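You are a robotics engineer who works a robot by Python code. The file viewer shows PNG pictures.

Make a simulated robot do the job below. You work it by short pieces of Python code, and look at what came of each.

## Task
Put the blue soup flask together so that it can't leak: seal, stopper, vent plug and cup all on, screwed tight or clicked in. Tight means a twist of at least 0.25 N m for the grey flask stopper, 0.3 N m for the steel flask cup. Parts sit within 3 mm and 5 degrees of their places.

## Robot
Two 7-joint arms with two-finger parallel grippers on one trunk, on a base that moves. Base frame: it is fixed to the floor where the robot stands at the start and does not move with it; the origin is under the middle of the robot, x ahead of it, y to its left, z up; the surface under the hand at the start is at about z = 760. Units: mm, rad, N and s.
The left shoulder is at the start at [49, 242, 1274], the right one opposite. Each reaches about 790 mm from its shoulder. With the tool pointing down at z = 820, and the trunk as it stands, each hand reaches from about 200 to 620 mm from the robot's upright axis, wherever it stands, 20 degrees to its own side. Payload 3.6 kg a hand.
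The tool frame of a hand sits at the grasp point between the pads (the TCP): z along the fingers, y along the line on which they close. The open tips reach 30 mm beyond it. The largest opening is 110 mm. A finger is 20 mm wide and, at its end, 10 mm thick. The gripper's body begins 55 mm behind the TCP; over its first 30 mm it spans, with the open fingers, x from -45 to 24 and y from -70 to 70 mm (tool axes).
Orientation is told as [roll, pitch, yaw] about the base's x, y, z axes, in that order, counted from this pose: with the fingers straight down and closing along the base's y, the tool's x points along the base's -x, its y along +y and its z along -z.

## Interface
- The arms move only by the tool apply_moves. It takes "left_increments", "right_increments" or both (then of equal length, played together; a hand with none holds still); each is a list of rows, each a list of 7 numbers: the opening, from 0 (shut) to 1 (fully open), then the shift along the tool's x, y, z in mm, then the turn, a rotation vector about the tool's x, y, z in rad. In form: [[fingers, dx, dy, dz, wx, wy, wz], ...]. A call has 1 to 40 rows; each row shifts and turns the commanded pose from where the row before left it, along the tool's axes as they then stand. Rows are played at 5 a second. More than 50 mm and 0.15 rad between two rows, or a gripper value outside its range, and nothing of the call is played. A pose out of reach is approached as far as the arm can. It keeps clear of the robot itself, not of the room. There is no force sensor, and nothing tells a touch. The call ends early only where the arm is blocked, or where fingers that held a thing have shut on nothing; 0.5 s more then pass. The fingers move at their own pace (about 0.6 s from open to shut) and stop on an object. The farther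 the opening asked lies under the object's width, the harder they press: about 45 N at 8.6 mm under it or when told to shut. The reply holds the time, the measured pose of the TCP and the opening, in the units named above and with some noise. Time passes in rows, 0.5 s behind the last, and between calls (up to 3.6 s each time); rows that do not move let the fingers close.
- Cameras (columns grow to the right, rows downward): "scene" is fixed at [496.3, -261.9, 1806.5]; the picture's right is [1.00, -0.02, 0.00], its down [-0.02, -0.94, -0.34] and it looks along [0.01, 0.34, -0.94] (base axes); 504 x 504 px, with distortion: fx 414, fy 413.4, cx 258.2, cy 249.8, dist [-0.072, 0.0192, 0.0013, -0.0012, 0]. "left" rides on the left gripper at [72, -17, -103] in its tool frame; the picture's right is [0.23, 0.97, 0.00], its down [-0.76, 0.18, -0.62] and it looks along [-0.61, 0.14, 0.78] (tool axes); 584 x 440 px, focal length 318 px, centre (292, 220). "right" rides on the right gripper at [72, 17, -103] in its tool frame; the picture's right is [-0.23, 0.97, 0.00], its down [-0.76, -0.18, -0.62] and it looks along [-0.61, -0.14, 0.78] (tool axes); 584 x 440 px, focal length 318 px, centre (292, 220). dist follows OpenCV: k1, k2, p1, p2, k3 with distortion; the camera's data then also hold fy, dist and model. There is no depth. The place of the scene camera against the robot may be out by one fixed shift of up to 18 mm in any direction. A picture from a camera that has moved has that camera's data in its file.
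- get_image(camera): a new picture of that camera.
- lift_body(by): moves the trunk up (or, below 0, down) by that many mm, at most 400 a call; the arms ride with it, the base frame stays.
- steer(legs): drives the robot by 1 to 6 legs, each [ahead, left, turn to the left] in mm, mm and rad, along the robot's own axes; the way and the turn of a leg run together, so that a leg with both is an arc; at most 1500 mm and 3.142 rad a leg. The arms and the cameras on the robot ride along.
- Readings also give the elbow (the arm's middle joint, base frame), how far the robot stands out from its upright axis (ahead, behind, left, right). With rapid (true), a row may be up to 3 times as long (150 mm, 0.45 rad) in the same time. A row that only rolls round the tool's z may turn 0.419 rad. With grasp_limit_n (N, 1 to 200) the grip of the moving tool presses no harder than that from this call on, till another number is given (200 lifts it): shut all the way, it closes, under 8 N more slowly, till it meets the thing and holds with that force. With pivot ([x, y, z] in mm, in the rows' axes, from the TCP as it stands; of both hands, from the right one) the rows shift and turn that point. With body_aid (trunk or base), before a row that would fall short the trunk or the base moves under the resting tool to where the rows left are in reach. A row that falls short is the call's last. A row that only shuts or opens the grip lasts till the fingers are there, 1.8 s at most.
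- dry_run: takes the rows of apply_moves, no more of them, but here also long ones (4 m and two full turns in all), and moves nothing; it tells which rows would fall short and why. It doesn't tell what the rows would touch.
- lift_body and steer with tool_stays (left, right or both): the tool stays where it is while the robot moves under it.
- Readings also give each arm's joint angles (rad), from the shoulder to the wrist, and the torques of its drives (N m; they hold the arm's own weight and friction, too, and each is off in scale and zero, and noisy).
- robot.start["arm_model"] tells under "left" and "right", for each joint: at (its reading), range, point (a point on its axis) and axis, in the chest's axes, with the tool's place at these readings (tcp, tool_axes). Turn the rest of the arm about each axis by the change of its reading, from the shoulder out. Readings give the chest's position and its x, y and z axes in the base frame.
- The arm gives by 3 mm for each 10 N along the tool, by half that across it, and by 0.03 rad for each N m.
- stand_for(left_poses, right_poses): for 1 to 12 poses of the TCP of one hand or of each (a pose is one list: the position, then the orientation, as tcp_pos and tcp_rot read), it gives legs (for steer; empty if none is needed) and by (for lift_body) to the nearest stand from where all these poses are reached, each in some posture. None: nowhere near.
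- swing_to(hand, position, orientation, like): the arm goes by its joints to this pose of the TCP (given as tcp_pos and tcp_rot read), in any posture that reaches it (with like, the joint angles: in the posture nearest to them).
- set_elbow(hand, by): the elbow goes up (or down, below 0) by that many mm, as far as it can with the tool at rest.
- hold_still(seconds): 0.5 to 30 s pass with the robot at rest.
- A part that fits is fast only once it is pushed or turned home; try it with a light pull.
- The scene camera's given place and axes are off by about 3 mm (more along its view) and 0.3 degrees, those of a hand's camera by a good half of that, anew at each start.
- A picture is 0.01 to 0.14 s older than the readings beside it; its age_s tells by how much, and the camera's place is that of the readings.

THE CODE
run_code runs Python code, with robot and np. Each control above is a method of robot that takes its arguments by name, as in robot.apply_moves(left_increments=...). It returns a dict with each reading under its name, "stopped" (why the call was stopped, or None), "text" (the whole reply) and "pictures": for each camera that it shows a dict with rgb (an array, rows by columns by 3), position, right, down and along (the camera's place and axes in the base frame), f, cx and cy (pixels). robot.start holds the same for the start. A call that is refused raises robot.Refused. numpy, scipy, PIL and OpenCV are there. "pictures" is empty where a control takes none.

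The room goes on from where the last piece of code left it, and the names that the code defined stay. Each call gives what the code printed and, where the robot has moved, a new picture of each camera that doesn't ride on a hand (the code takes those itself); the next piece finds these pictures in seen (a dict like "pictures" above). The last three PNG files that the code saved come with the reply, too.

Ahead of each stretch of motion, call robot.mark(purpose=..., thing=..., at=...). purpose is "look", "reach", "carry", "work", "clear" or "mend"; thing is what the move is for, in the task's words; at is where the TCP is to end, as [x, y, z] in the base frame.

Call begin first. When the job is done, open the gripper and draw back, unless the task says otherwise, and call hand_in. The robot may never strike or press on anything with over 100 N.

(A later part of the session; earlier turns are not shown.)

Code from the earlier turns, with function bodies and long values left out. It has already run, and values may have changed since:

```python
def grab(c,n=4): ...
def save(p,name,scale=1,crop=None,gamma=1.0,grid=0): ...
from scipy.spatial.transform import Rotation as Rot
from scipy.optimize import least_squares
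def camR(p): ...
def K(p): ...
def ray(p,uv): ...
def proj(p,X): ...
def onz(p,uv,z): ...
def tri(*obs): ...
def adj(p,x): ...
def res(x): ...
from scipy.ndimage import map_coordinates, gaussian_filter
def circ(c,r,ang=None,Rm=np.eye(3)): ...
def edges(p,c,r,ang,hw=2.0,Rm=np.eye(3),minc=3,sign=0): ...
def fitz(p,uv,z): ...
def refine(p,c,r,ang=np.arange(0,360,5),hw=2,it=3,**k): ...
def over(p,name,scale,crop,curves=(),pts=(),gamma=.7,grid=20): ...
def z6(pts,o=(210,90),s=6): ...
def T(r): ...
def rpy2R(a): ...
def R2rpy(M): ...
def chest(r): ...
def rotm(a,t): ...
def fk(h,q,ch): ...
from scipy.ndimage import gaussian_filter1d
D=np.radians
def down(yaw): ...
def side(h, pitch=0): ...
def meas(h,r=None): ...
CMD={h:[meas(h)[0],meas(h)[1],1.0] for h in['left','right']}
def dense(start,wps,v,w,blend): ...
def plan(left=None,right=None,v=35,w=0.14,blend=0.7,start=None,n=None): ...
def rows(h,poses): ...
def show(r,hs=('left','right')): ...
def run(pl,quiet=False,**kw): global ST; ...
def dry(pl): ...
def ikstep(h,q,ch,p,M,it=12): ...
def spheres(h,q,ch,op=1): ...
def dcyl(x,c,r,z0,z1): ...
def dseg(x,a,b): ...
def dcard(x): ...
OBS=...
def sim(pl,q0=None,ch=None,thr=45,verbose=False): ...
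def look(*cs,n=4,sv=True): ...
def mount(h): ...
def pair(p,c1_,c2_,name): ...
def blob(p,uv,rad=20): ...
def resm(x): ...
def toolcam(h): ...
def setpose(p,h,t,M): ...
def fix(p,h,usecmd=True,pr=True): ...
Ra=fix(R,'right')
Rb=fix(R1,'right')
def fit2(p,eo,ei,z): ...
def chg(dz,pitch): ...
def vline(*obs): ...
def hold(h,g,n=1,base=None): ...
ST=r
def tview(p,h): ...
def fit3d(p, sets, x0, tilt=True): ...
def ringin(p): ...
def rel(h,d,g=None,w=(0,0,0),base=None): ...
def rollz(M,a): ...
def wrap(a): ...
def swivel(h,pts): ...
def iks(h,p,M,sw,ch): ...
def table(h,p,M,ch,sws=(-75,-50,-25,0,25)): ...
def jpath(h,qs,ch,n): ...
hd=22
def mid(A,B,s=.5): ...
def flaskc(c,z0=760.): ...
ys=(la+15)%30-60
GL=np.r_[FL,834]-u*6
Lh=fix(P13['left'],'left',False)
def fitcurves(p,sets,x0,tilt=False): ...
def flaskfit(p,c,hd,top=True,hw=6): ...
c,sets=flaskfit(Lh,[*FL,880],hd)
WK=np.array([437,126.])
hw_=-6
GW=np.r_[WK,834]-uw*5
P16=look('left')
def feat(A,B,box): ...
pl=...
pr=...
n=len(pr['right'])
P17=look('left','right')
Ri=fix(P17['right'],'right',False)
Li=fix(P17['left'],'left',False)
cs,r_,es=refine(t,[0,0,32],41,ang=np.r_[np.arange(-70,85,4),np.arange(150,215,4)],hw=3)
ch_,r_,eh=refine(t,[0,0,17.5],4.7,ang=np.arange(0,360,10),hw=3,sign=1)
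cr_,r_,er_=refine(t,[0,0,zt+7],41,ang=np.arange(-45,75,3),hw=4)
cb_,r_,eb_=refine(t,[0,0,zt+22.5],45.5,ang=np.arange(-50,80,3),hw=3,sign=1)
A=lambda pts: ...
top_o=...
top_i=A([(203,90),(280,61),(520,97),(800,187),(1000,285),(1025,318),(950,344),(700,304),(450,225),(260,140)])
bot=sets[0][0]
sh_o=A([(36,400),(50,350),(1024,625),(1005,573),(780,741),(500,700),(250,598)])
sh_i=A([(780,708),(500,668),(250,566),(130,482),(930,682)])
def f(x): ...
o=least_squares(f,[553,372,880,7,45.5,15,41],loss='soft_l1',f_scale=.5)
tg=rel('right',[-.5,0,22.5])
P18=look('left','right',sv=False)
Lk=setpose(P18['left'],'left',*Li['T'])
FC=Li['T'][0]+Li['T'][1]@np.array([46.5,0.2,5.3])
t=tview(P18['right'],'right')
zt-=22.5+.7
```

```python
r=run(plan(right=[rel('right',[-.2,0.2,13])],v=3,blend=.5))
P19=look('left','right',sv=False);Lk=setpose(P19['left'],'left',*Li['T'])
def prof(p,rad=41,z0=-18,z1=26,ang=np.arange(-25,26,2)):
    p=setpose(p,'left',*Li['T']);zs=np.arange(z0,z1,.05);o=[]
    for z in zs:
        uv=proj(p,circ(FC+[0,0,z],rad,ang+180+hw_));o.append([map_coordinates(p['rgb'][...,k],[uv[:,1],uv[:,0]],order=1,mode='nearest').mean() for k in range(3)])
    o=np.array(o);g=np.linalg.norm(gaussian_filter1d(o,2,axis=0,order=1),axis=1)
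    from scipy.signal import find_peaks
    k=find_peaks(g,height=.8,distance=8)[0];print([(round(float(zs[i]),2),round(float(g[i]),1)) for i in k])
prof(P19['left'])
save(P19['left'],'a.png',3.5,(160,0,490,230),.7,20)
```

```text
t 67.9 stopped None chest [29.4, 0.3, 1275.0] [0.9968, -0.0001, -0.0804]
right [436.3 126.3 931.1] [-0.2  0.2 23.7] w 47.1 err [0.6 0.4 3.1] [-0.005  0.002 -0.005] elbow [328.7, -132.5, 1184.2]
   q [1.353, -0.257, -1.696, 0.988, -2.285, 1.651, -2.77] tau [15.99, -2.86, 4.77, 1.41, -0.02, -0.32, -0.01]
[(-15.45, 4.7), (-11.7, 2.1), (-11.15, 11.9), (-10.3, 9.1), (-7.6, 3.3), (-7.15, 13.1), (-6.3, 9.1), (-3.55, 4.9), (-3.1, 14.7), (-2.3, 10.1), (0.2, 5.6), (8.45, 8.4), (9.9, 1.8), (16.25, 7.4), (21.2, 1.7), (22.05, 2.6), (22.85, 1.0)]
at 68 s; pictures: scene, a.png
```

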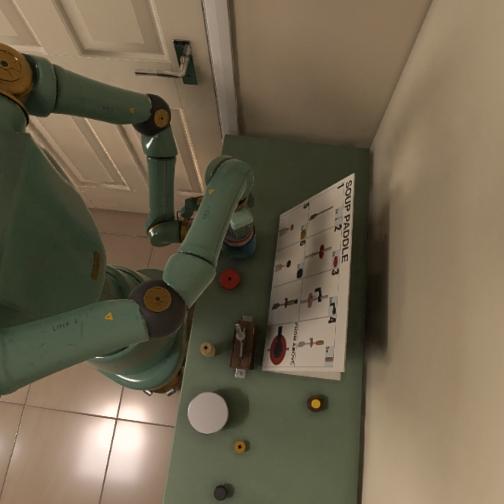

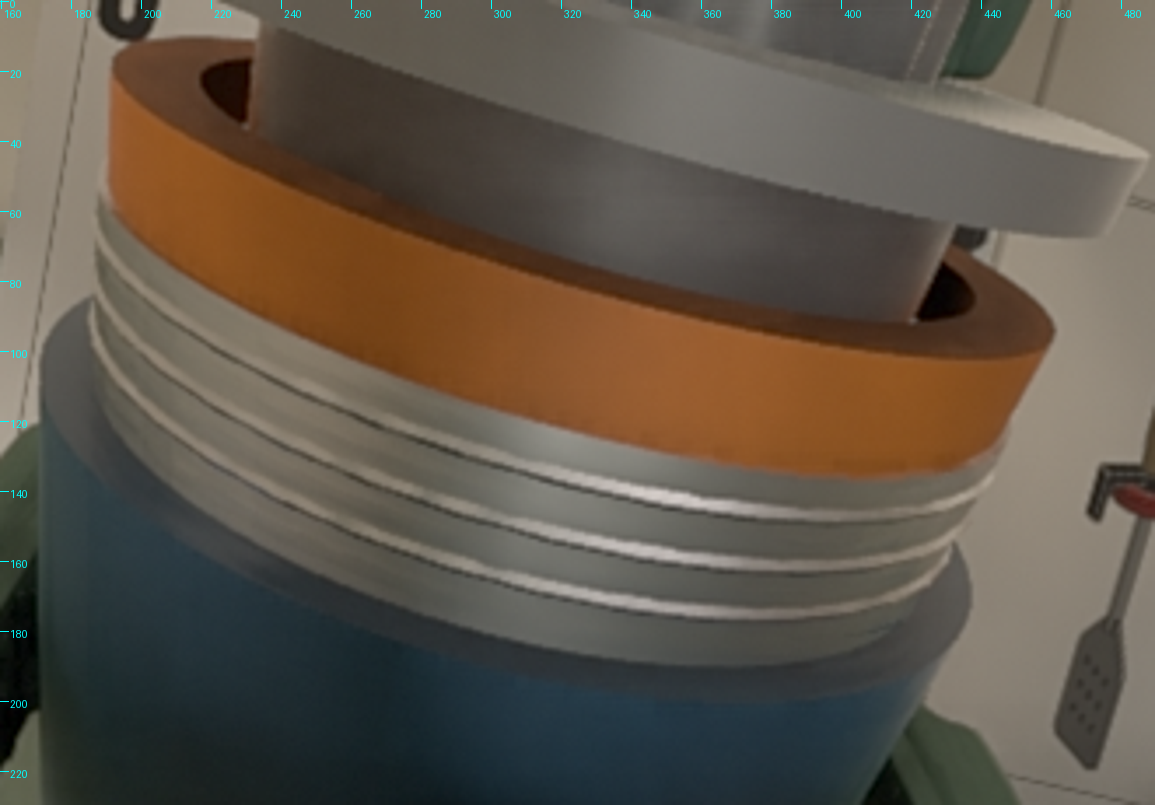

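```python
def screw(ang,pitch,step=.28,g=None,extra=0,base=None):
    n=max(2,int(np.ceil(abs(ang)/step))+1);wt=np.ones(n);wt[0]=wt[-1]=.5;s=np.cumsum(wt)/wt.sum()
    return [rel('right',[0,0,k*(ang*pitch/(2*np.pi)+extra)],g,(0,0,k*ang),base) for k in s]
robot.mark(purpose='work',thing='grey flask stopper (screw in)',at=[436,126,923])
r=run({'right':screw(1.9,4)});show(r,['left'])
P20=look('left','right',sv=False);prof(P20['left'],z0=-1)
save(P20['left'],'a.png',2,None,.7,20);save(P20['right'],'b.png',2,None,.7,20)
```

```text
t 69.9 stopped None chest [29.6, 0.2, 1275.1] [0.9967, 0.0, -0.0806]
right [437.3 125.7 930.3] [ -0.2  -0.2 -84.6] w 47.1 err [ 1.6 -0.2  3.5] [-0.004  0.003  0.004] elbow [322.5, -137.8, 1163.9]
   q [1.264, -0.25, -1.552, 0.988, -2.494, 1.765, -0.955] tau [17.36, -4.22, 5.3, 2.8, 0.05, -0.17, 0.01]
t 69.9 stopped None chest [29.6, 0.2, 1275.1] [0.9967, 0.0, -0.0806]
left [432.2 125.9 834. ] [  83.9   89.7 -102.1] w 91.1 err [-0.1  0.8 -0.3] [-0.006  0.001  0.   ] elbow [251.9, 332.5, 1054.6]
   q [0.89, 0.37, -2.208, 1.44, -0.227, -1.965, -0.133] tau [13.24, -0.99, 4.02, 3.13, -2.1, -2.3, -0.33]
[(0.2, 5.7), (8.45, 8.7), (9.85, 1.9), (15.05, 7.2), (20.15, 1.3), (20.95, 3.0), (22.1, 1.6)]
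at 70 s; pictures: scene, a.png, b.png
```

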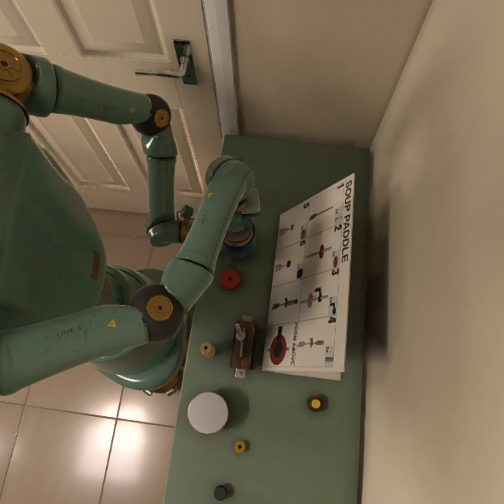

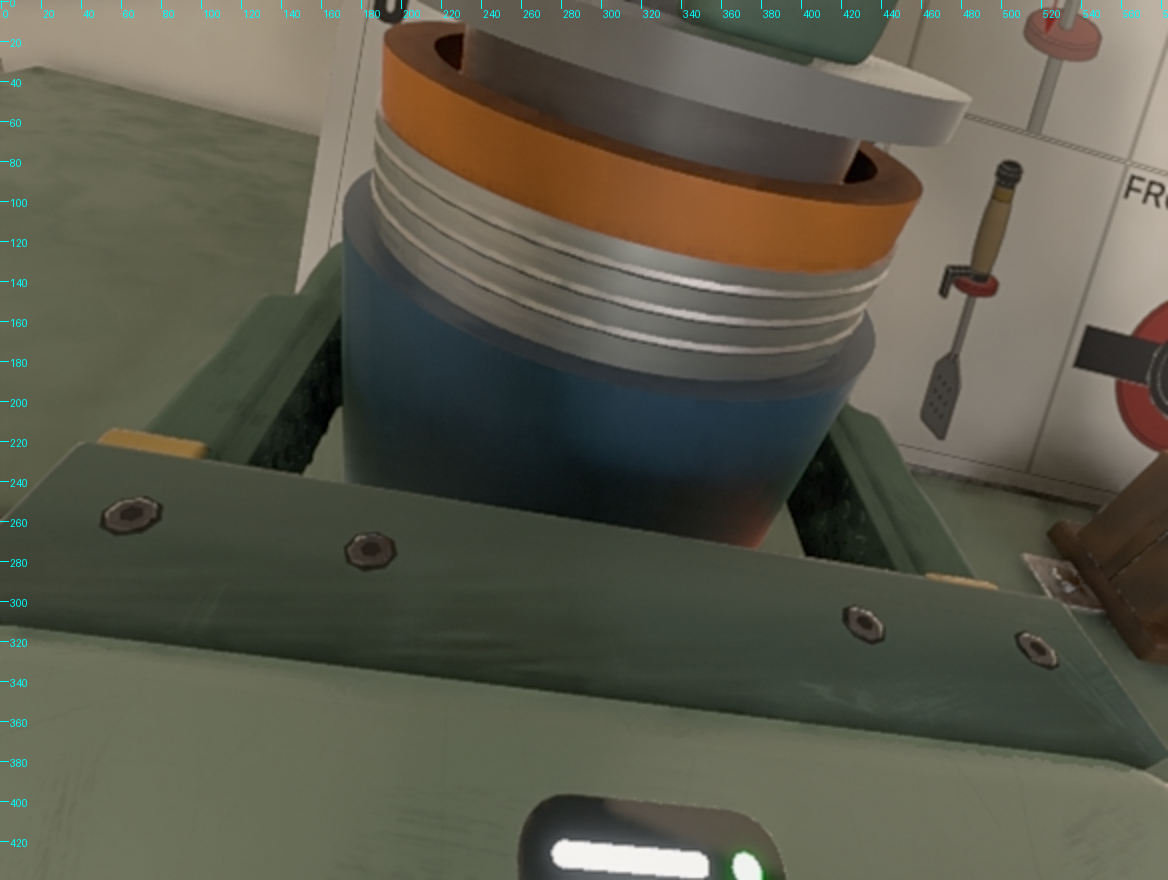

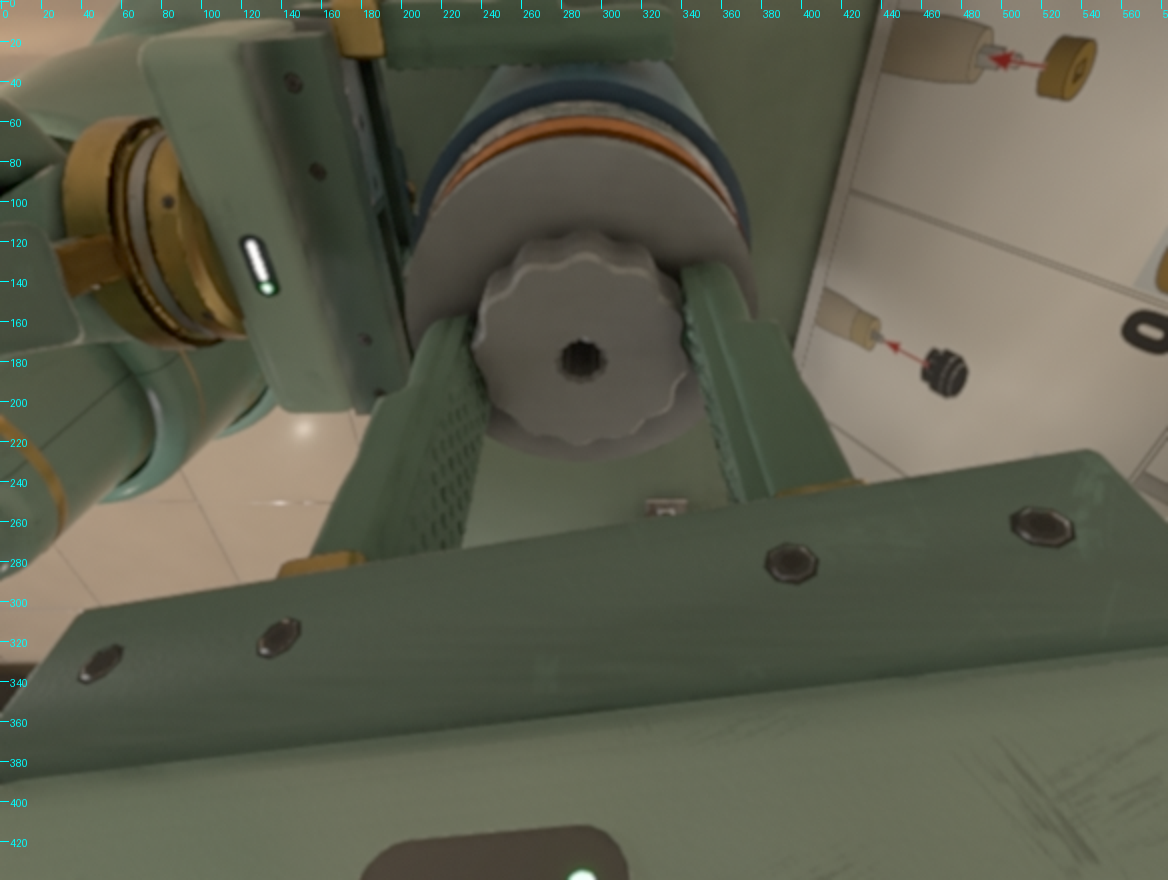

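```python
pl={'right':screw(3.6,4,extra=-.7)};sim(pl);dry(pl)
r=run(pl);P21=look('left',sv=False);prof(P21['left'],z0=-1)
assert not r['stopped']
def regrip(ang,g,lift=0):
    a=hold('right',g,1);a+=screw(-ang,0,step=.38,g=g,extra=-lift,base=a[-1]);a+=hold('right',0,1,a[-1]);return a
# ease the push off before opening so the tips do not drop on the flange
a=[rel('right',[0,0,-2.3])]
run({'right':a},quiet=True)
r=run({'right':regrip(D(240),.56)})
r=run({'right':screw(D(240),4,extra=1)});P22=look('left','right',sv=False);prof(P22['left'],z0=-1)
save(P22['left'],'a.png',2,None,.7,20);save(P22['right'],'b.png',2,None,.7,20)
```

```text
right 14 rows; ikerr 0.1 q [ 1.1  -0.27 -1.31  0.98 -2.86  1.94  2.48] elbow [ 303. -131. 1128.] {}
   qmin [ 1.1  -0.27 -1.53  0.98 -2.86  1.77 -0.82] qmax [ 1.24 -0.25 -1.31  0.99 -2.53  1.94  2.48]
every row is in reach
t 73.1 stopped None chest [29.5, 0.6, 1276.5] [0.9968, 0.0, -0.08]
right [436.7 126.2 927.7] [ 0.1  0.3 69. ] w 47.1 err [1.  0.3 2.5] [-0.005  0.004  0.003] elbow [316.7, -134.4, 1155.5]
   q [1.239, -0.255, -1.524, 0.976, -2.538, 1.782, 2.623] tau [17.12, -4.35, 5.44, 2.59, -0.18, -0.12, 0.04]
[(0.2, 5.8), (8.45, 9.3), (9.9, 1.9), (12.8, 7.9), (17.95, 1.9), (18.85, 1.5), (20.95, 1.2)]
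t 78.3 stopped None chest [29.5, 0.6, 1276.5] [0.9968, 0.0, -0.0799]
right [437.3 126.8 929.4] [ -0.1  -0.2 -51. ] w 46.4 err [1.6 0.9 1.9] [-0.003 -0.001  0.002] elbow [332.9, -125.6, 1222.4]
   q [1.51, -0.297, -1.972, 0.986, -1.89, 1.419, -1.361] tau [17.73, -0.95, 5.26, -0.56, -0.05, -0.1, 0.01]
t 82.1 stopped None chest [30.4, 0.9, 1275.1] [0.9968, 0.0, -0.0803]
right [436.2 125.6 926.6] [ 0.2  0.1 68.6] w 46.4 err [ 0.5 -0.3  2.8] [-0.     0.004 -0.005] elbow [321.8, -136.6, 1159.9]
   q [1.265, -0.248, -1.567, 0.986, -2.471, 1.745, 2.662] tau [17.59, -3.6, 5.79, 2.56, 0.13, -0.01, 0.01]
[(0.35, 6.0), (8.55, 10.1), (9.95, 2.0), (11.75, 9.0), (16.85, 1.5), (18.0, 0.9), (20.25, 1.1)]
at 82 s; pictures: scene, a.png, b.png
```

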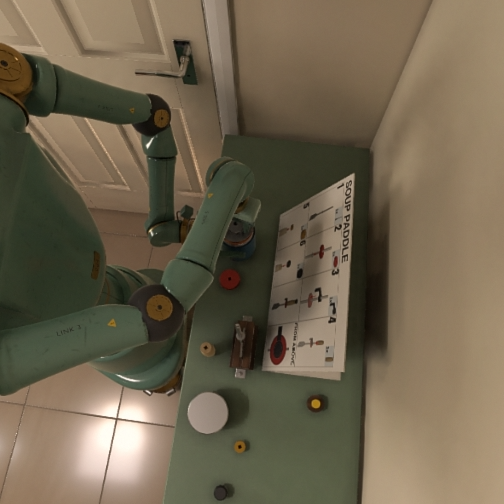

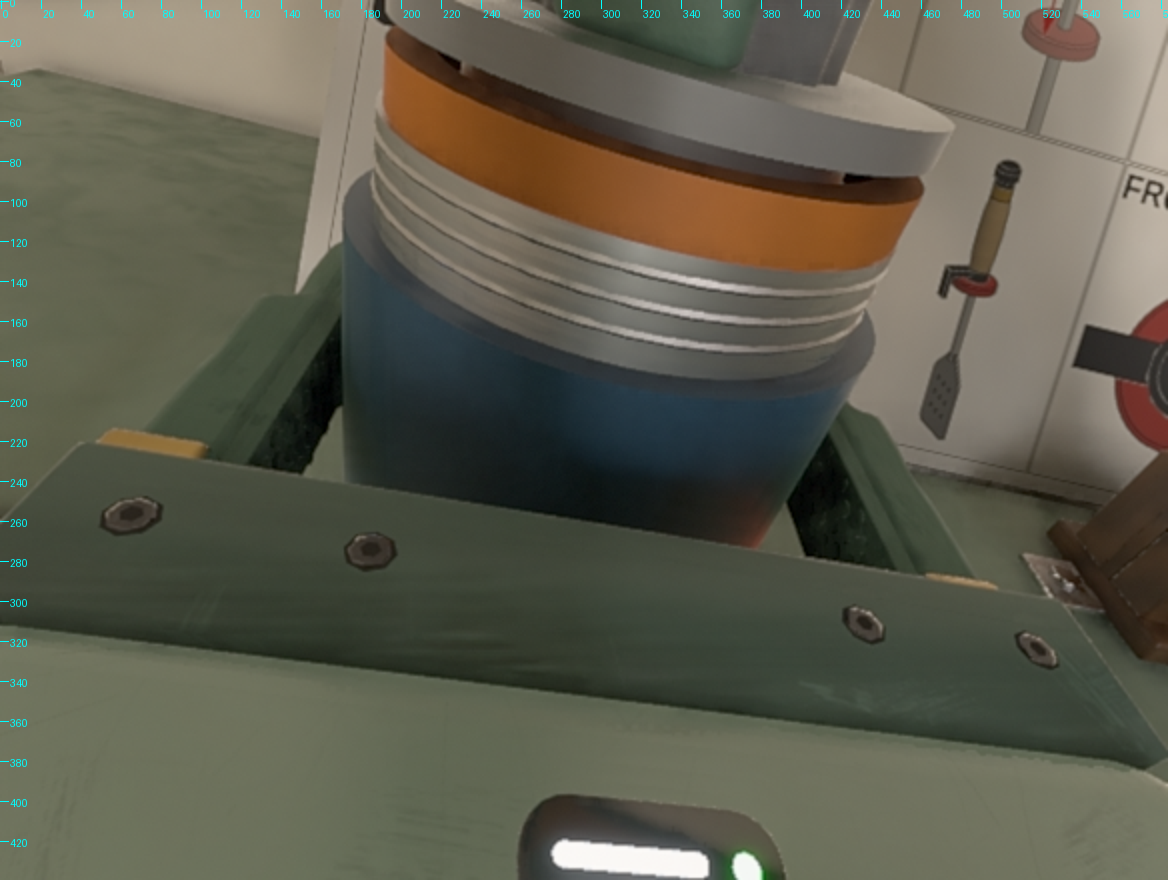

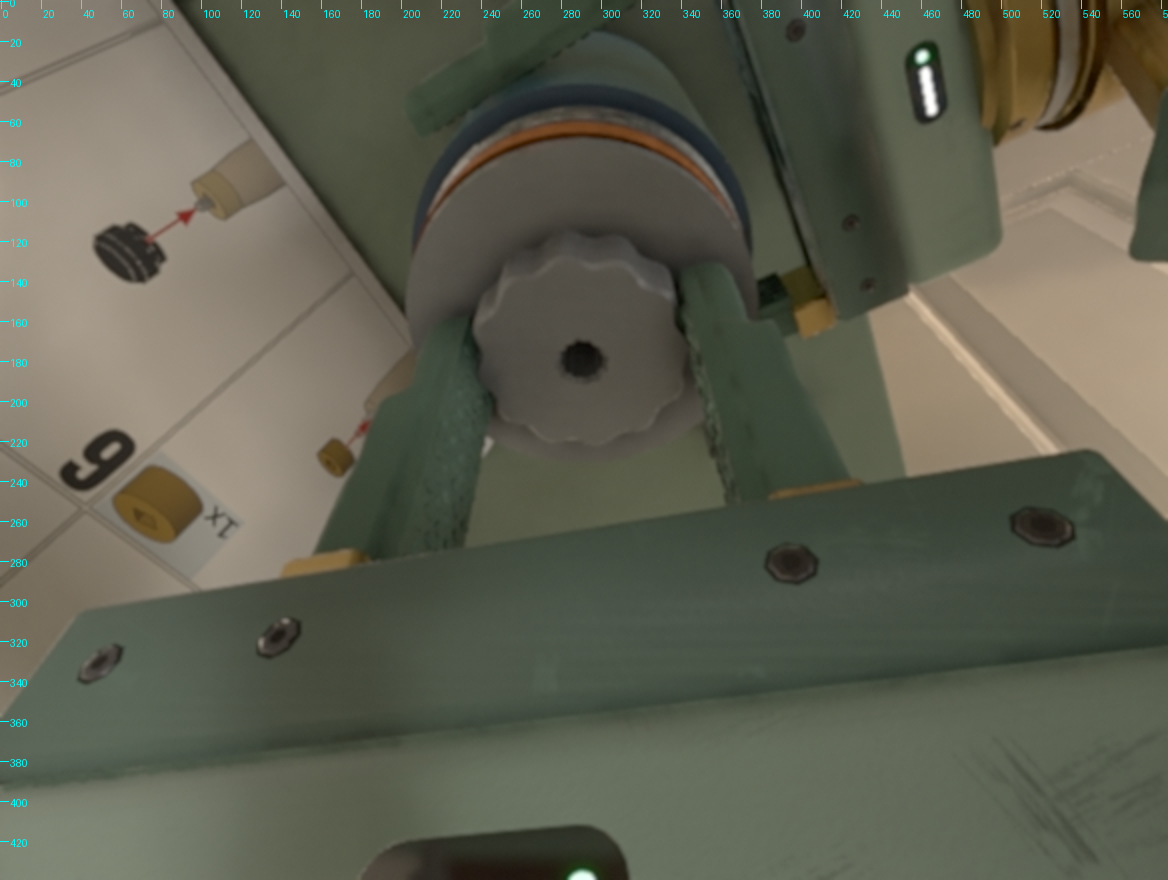

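```python
a=[rel('right',[0,0,-2],0)];a+=hold('right',.57,1,a[-1]);a+=[rel('right',[0,0,-4],base=a[-1])]
a+=screw(-D(327),0,step=.38,g=.57,base=a[-1]);a+=[rel('right',[0,0,1.5],base=a[-1])];a+=hold('right',0,1,a[-1])
dry({'right':a})
r=run({'right':a});P23=look('left','right',sv=False);prof(P23['left'],z0=-1)
r=run({'right':screw(4.6,4,extra=.5)});P24=look('left','right',sv=False);prof(P24['left'],z0=-1);show(r,['left'])
save(P24['left'],'a.png',2,None,.7,20);save(P24['right'],'b.png',2,None,.7,20)
```

```text
every row is in reach
t 87.7 stopped None chest [30.5, 0.7, 1274.7] [0.9967, 0.0, -0.0806]
right [436.9 125.4 929.1] [ 0.1  0.1 35.7] w 45.7 err [ 1.2 -0.5  0.8] [ 0.     0.001 -0.003] elbow [334.5, -122.4, 1230.0]
   q [1.55, -0.309, -2.037, 0.997, -1.792, 1.361, -2.857] tau [20.71, -1.69, 6.35, 0.0, 0.4, 0.14, 0.02]
[(0.35, 5.5), (8.55, 9.7), (9.95, 1.8), (11.7, 8.6), (16.7, 1.2), (18.5, 2.0)]
t 91.7 stopped None chest [30.5, 0.7, 1275.0] [0.9968, 0.0, -0.0804]
right [437.1 125.9 925.9] [  0.3   0.  132.1] w 45.7 err [ 1.4 -0.   1. ] [-0.004  0.004 -0.003] elbow [327.4, -135.4, 1178.5]
   q [1.337, -0.258, -1.688, 0.974, -2.299, 1.649, 1.613] tau [21.04, -2.63, 7.29, 1.72, -0.28, -0.13, 0.01]
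[(0.35, 5.9), (8.85, 8.5), (13.85, 1.3), (16.15, 0.8), (17.2, 1.5)]
t 91.7 stopped None chest [30.5, 0.7, 1275.0] [0.9968, 0.0, -0.0804]
left [430.6 126.2 835.5] [  54.5   89.9 -131.4] w 91.1 err [-1.7  1.1  1.2] [-0.001  0.001  0.001] elbow [256.0, 331.4, 1054.3]
   q [0.892, 0.37, -2.208, 1.442, -0.225, -1.965, -0.138] tau [9.84, 0.11, 2.85, 2.24, -1.0, -1.35, -0.27]
at 92 s; pictures: scene, a.png, b.png
```

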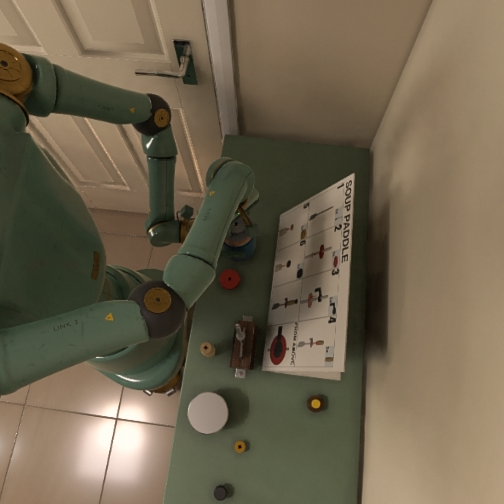

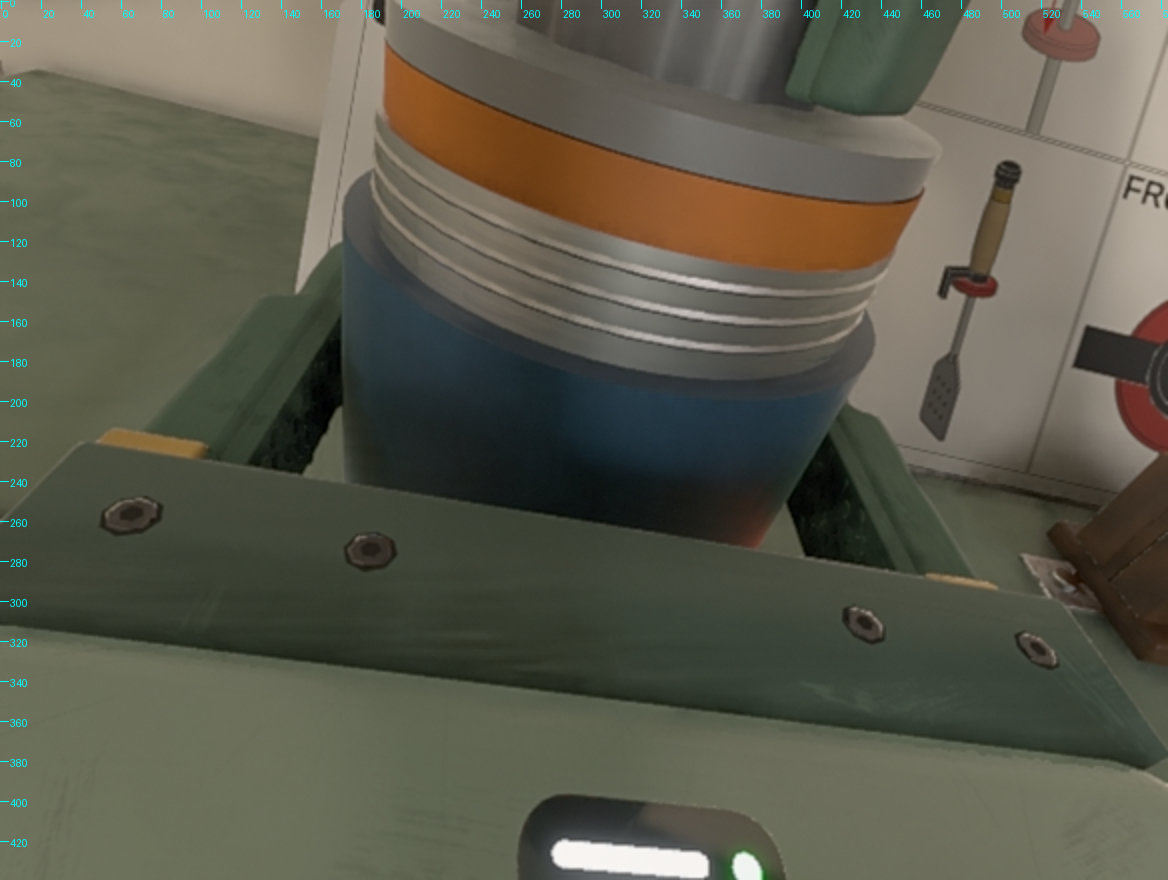

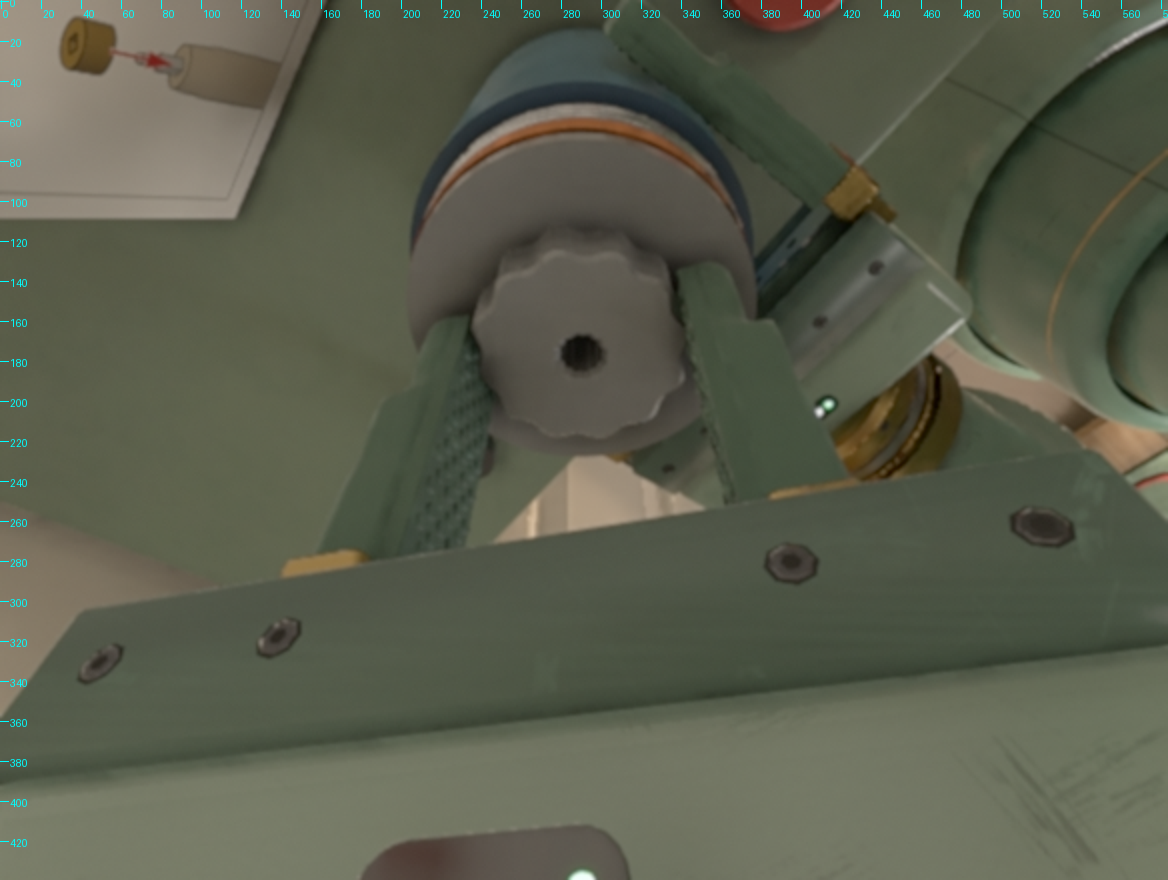

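```python
def twist(r):
    p,M=meas('right',r);lag=Rot.from_matrix(M.T@CMD['right'][1]).as_rotvec()[2]
    print('tau7',r['right_joint torques'][6],'lag',round(lag,4),'q7',r['right_joint angles'][6],'w',r['right_width'],'z',p[2],'Ltau',r['left_joint torques'],r['stopped']);return r['right_joint torques'][6]
for i,a_ in enumerate([.4,.14,.12,.1,.1,.1]):
    r=run({'right':screw(a_,4,step=.15)},quiet=True)
    if twist(r)>.42 or r['stopped']:break
P25=look('left','right',sv=False);prof(P25['left'],z0=-1)
save(P25['left'],'a.png',2,None,.7,20);save(P25['right'],'b.png',2,None,.7,20)
```

```text
tau7 0.02 lag -0.0013 q7 1.993 w 45.7 z 926.1 Ltau [9.88, -0.16, 1.53, 2.97, -0.62, -0.87, -0.34] None
tau7 0.0 lag -0.0003 q7 2.121 w 45.7 z 925.8 Ltau [10.45, 1.01, 2.92, 3.01, -0.84, -1.0, -0.32] None
tau7 0.17 lag 0.0087 q7 2.227 w 45.7 z 925.6 Ltau [10.7, -0.32, 3.35, 3.24, -0.93, -1.27, -0.26] None
tau7 0.65 lag 0.0277 q7 2.302 w 45.7 z 926.0 Ltau [11.26, 0.44, 2.79, 3.0, -0.19, -1.01, -0.29] None
[(0.35, 6.1), (8.45, 4.5), (13.45, 1.7), (16.0, 1.1), (17.1, 1.0), (18.5, 1.6), (18.95, 1.0), (19.75, 0.9)]
at 96 s; pictures: scene, a.png, b.png
```

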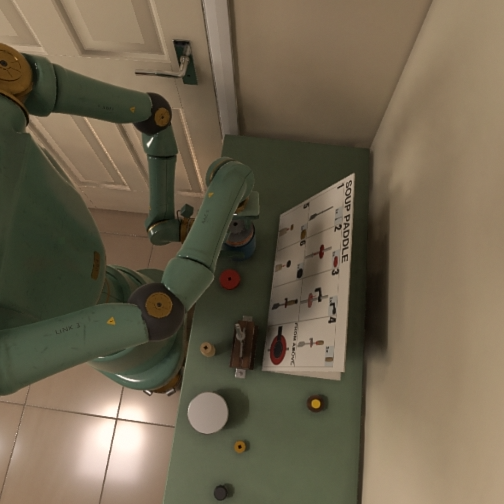

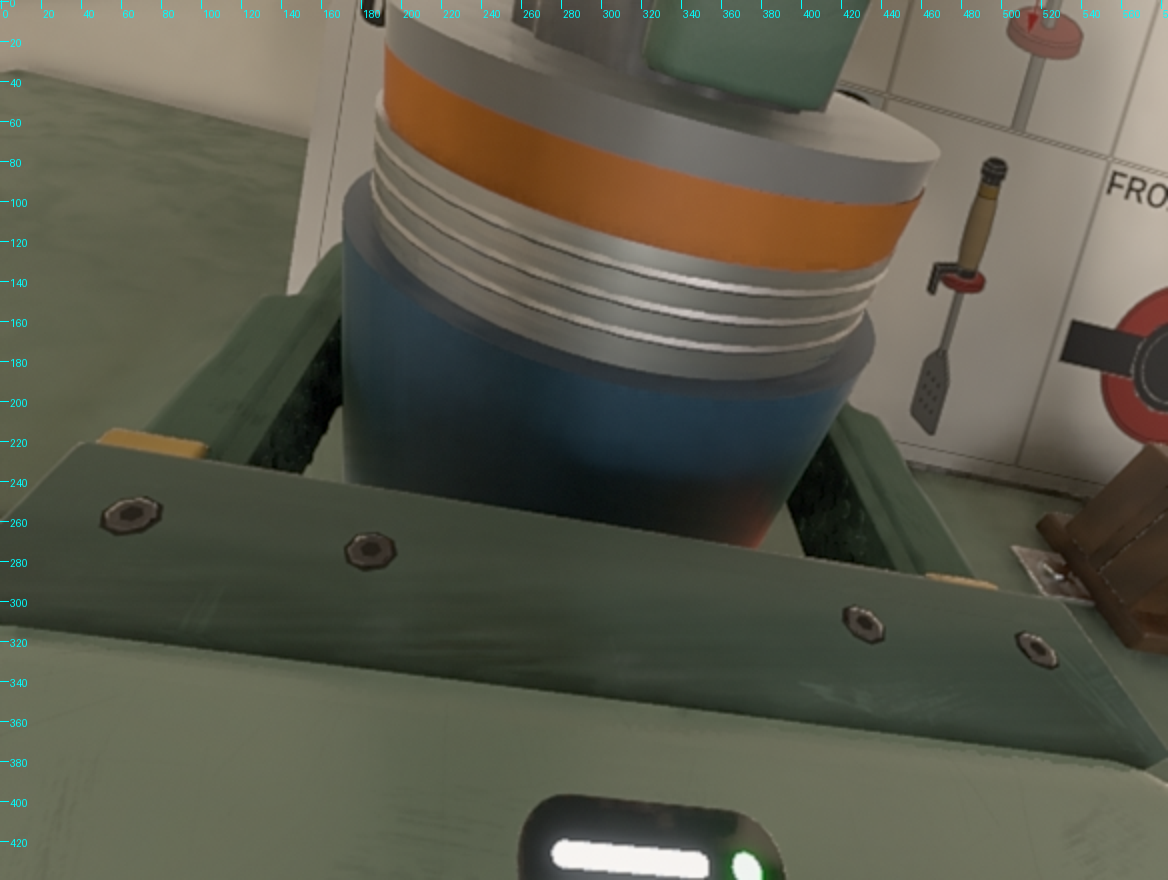

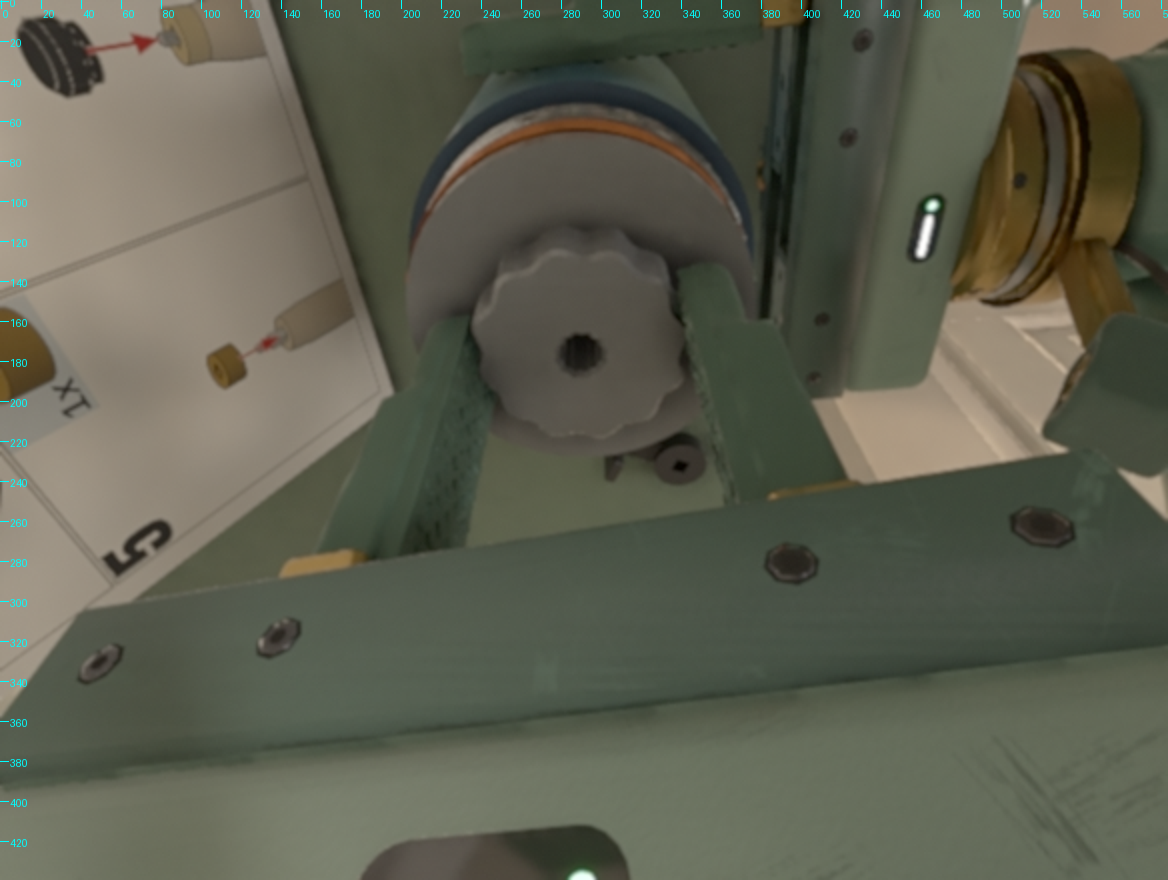

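```python
Rk=fix(P25['right'],'right',False);AX=Rk['T'][0].copy()
print('plug',tri((Rb,(359,96.7)),(Ra,(211.7,186.8))),onz(Ra,(211.7,186.8),783),onz(Rb,(359,96.7),783))
robot.mark(purpose='clear',thing='grey flask stopper',at=[436,126,975])
r=run({'right':hold('right',.6,1)});twist(r)
P26=look('right',sv=False)
def tilt(yaw,a): return down(yaw)@Rot.from_rotvec([0,-D(a),0]).as_matrix()
MP=tilt(60,12);print(MP[:,2])
OBS['flask']=lambda x:min(dcyl(x,WK,45.5,760,894),dcyl(x,WK,24,760,909))
pl=plan(right=[([436,126,985],CMD['right'][1],.6,25),([420,-30,1165],down(85),.55),([490,-270,1165],tilt(70,6),.5),([580,-310,1050],MP,.45),([603,-300,985],MP,.45)]);sim(pl);dry(pl)
q=np.array(ST['left_joint angles'])
for s in np.linspace(0,1,6):
    ch=chg(-100*s,.08+.08*s);q,e=ikstep('left',q,ch,*CMD['left'][:2])
print(q,fk('left',q,ch)[2][3]);sim({'left':hold('left',0)},{'left':q},ch,thr=100)
```

```text
right pose est [array([437.1, 124.5, 925.1]), array([436.3, 125.8, 926. ])] [array([ 0.3 ,  0.17, 90.29]), array([ 0.23,  0.11, 90.36])]
plug (array([ 618.729, -284.276,  779.596]), [array([0.1, 0. ]), array([-0.1, -0.1])]) [ 616.957 -282.755  783.   ] [ 617.355 -284.119  783.   ]
t 97.1 stopped None chest [30.4, 0.7, 1275.0] [0.9968, 0.0, -0.0804]
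right [436.8 125.  926.7] [-0.2  0.2 88.8] w 65.9 err [ 1.1 -0.9  2.3] [-0.004 -0.003  0.001] elbow [326.1, -136.1, 1168.3]
   q [1.288, -0.25, -1.607, 0.986, -2.424, 1.714, 2.337] tau [19.57, -4.41, 5.97, 2.38, 0.06, 0.02, -0.01]
tau7 -0.01 lag 0.0007 q7 2.337 w 65.9 z 926.7 Ltau [12.5, 1.14, 3.61, 2.95, -1.26, -1.5, -0.19] None
[ 0.104  0.18  -0.978]
right 27 rows; ikerr 0.0 q [ 1.35  0.65 -1.33  1.03 -2.14  1.59  1.96] elbow [ 305. -408. 1201.] {'flask': (0, 'finger', 0)}
   qmin [ 1.28 -0.25 -1.61  0.99 -2.42  1.59  1.96] qmax [ 1.73  0.89 -1.33  1.8  -2.14  2.15  2.4 ]
every row is in reach
[ 1.091  0.546 -2.157  1.933 -0.17  -2.114 -0.345] [290.021 382.853 992.581]
left 1 rows; ikerr 0.0 q [ 1.09  0.55 -2.16  1.93 -0.17 -2.11 -0.34] elbow [290. 383. 993.] {'handle': (39, 'upper', 0), 'table': (27, 'box', 0), 'flask': (-37, 'finger', 0), 'disc': (54, 'body', 0), 'hook': (91, 'body', 0), 'card': (98, 'finger', 0)}
   qmin [ 1.09  0.55 -2.16  1.93 -0.17 -2.11 -0.34] qmax [ 1.09  0.55 -2.16  1.93 -0.17 -2.11 -0.34]
at 97 s; pictures: scene
```

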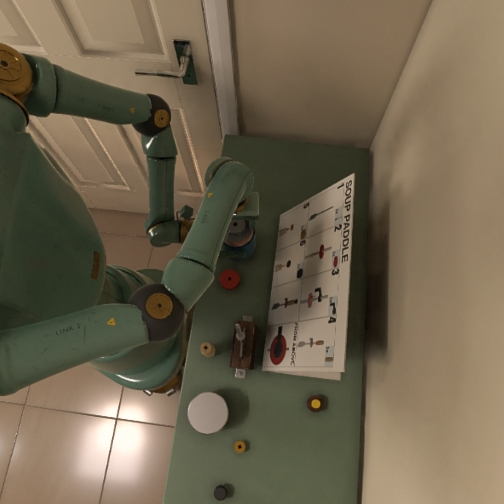

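```python
CMD['right'][0]=np.array([436.7,125.2,925.8])
pl=plan(right=[([436,126,985],CMD['right'][1],.6,25),([420,-30,1165],down(85),.55),([490,-270,1165],tilt(70,6),.5),([580,-310,1050],MP,.45),([610,-298,950],MP,.45)]);sim(pl)
robot.mark(purpose='reach',thing='vent plug',at=[615,-288,803])
r=run(pl)
assert not r['stopped']
P27=look('right',sv=False)
r=robot.lift_body(by=-100,tool_stays='left');ST=r;CMD['right'][0]=CMD['right'][0]+[0,0,-100];show(r)
P28=look('left','right');Rm_=fix(P28['right'],'right',False)
uv=proj(Rm_,[618,-284,781]);print(uv);u0,v0=map(int,uv);save(Rm_,'a.png',9,(u0-55,v0-65,u0+55,v0+45),.7,10)
```

```text
right 28 rows; ikerr 0.0 q [ 1.3   0.58 -1.32  0.9  -2.13  1.52  1.92] elbow [ 311. -390. 1185.] {'flask': (2, 'finger', 0)}
   qmin [ 1.29 -0.24 -1.61  0.9  -2.42  1.52  1.92] qmax [ 1.73  0.89 -1.32  1.8  -2.13  2.15  2.4 ]
t 103.1 stopped None chest [30.4, 0.4, 1275.0] [0.9968, 0.0, -0.0804]
right [ 611.8 -297.9  950.5] [  0.2 -11.9  60. ] w 50.9 err [1.8 0.1 0.5] [-0.     0.005  0.002] elbow [311.5, -386.5, 1187.9]
   q [1.311, 0.572, -1.342, 0.878, -2.108, 1.515, 1.908] tau [23.86, 3.13, 6.07, 2.35, 0.17, -0.05, 0.02]
t 105.3 stopped None chest [57.8, -1.0, 1175.2] [0.9874, 0.0, -0.1584]
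left [430.4 125.6 834.8] [-169.7   89.9    4.4] w 91.1 err [-1.9  0.5  0.5] [ 0.    -0.002  0.001] elbow [292.4, 380.5, 991.3]
   q [1.084, 0.548, -2.157, 1.939, -0.169, -2.128, -0.342] tau [11.24, 0.4, 3.92, 4.16, -1.64, -1.51, -0.13]
right [ 611.  -297.6  850.4] [  0.1 -11.9  60. ] w 50.9 err [1.  0.4 0.4] [-0.001  0.003  0.001] elbow [315.3, -416.3, 1084.2]
   q [1.344, 0.693, -1.319, 1.124, -2.15, 1.52, 2.032] tau [21.58, 2.66, 7.12, 1.85, 0.26, -0.05, -0.05]
right pose est [array([ 609.7, -298.9,  849.8]), array([ 611. , -297.6,  850.4])] [array([  0.17, -11.94,  60.11]), array([  0.11, -11.86,  60.05])]
[291.694 131.941]
at 105 s; pictures: scene, left.png, right.png, a.png
```

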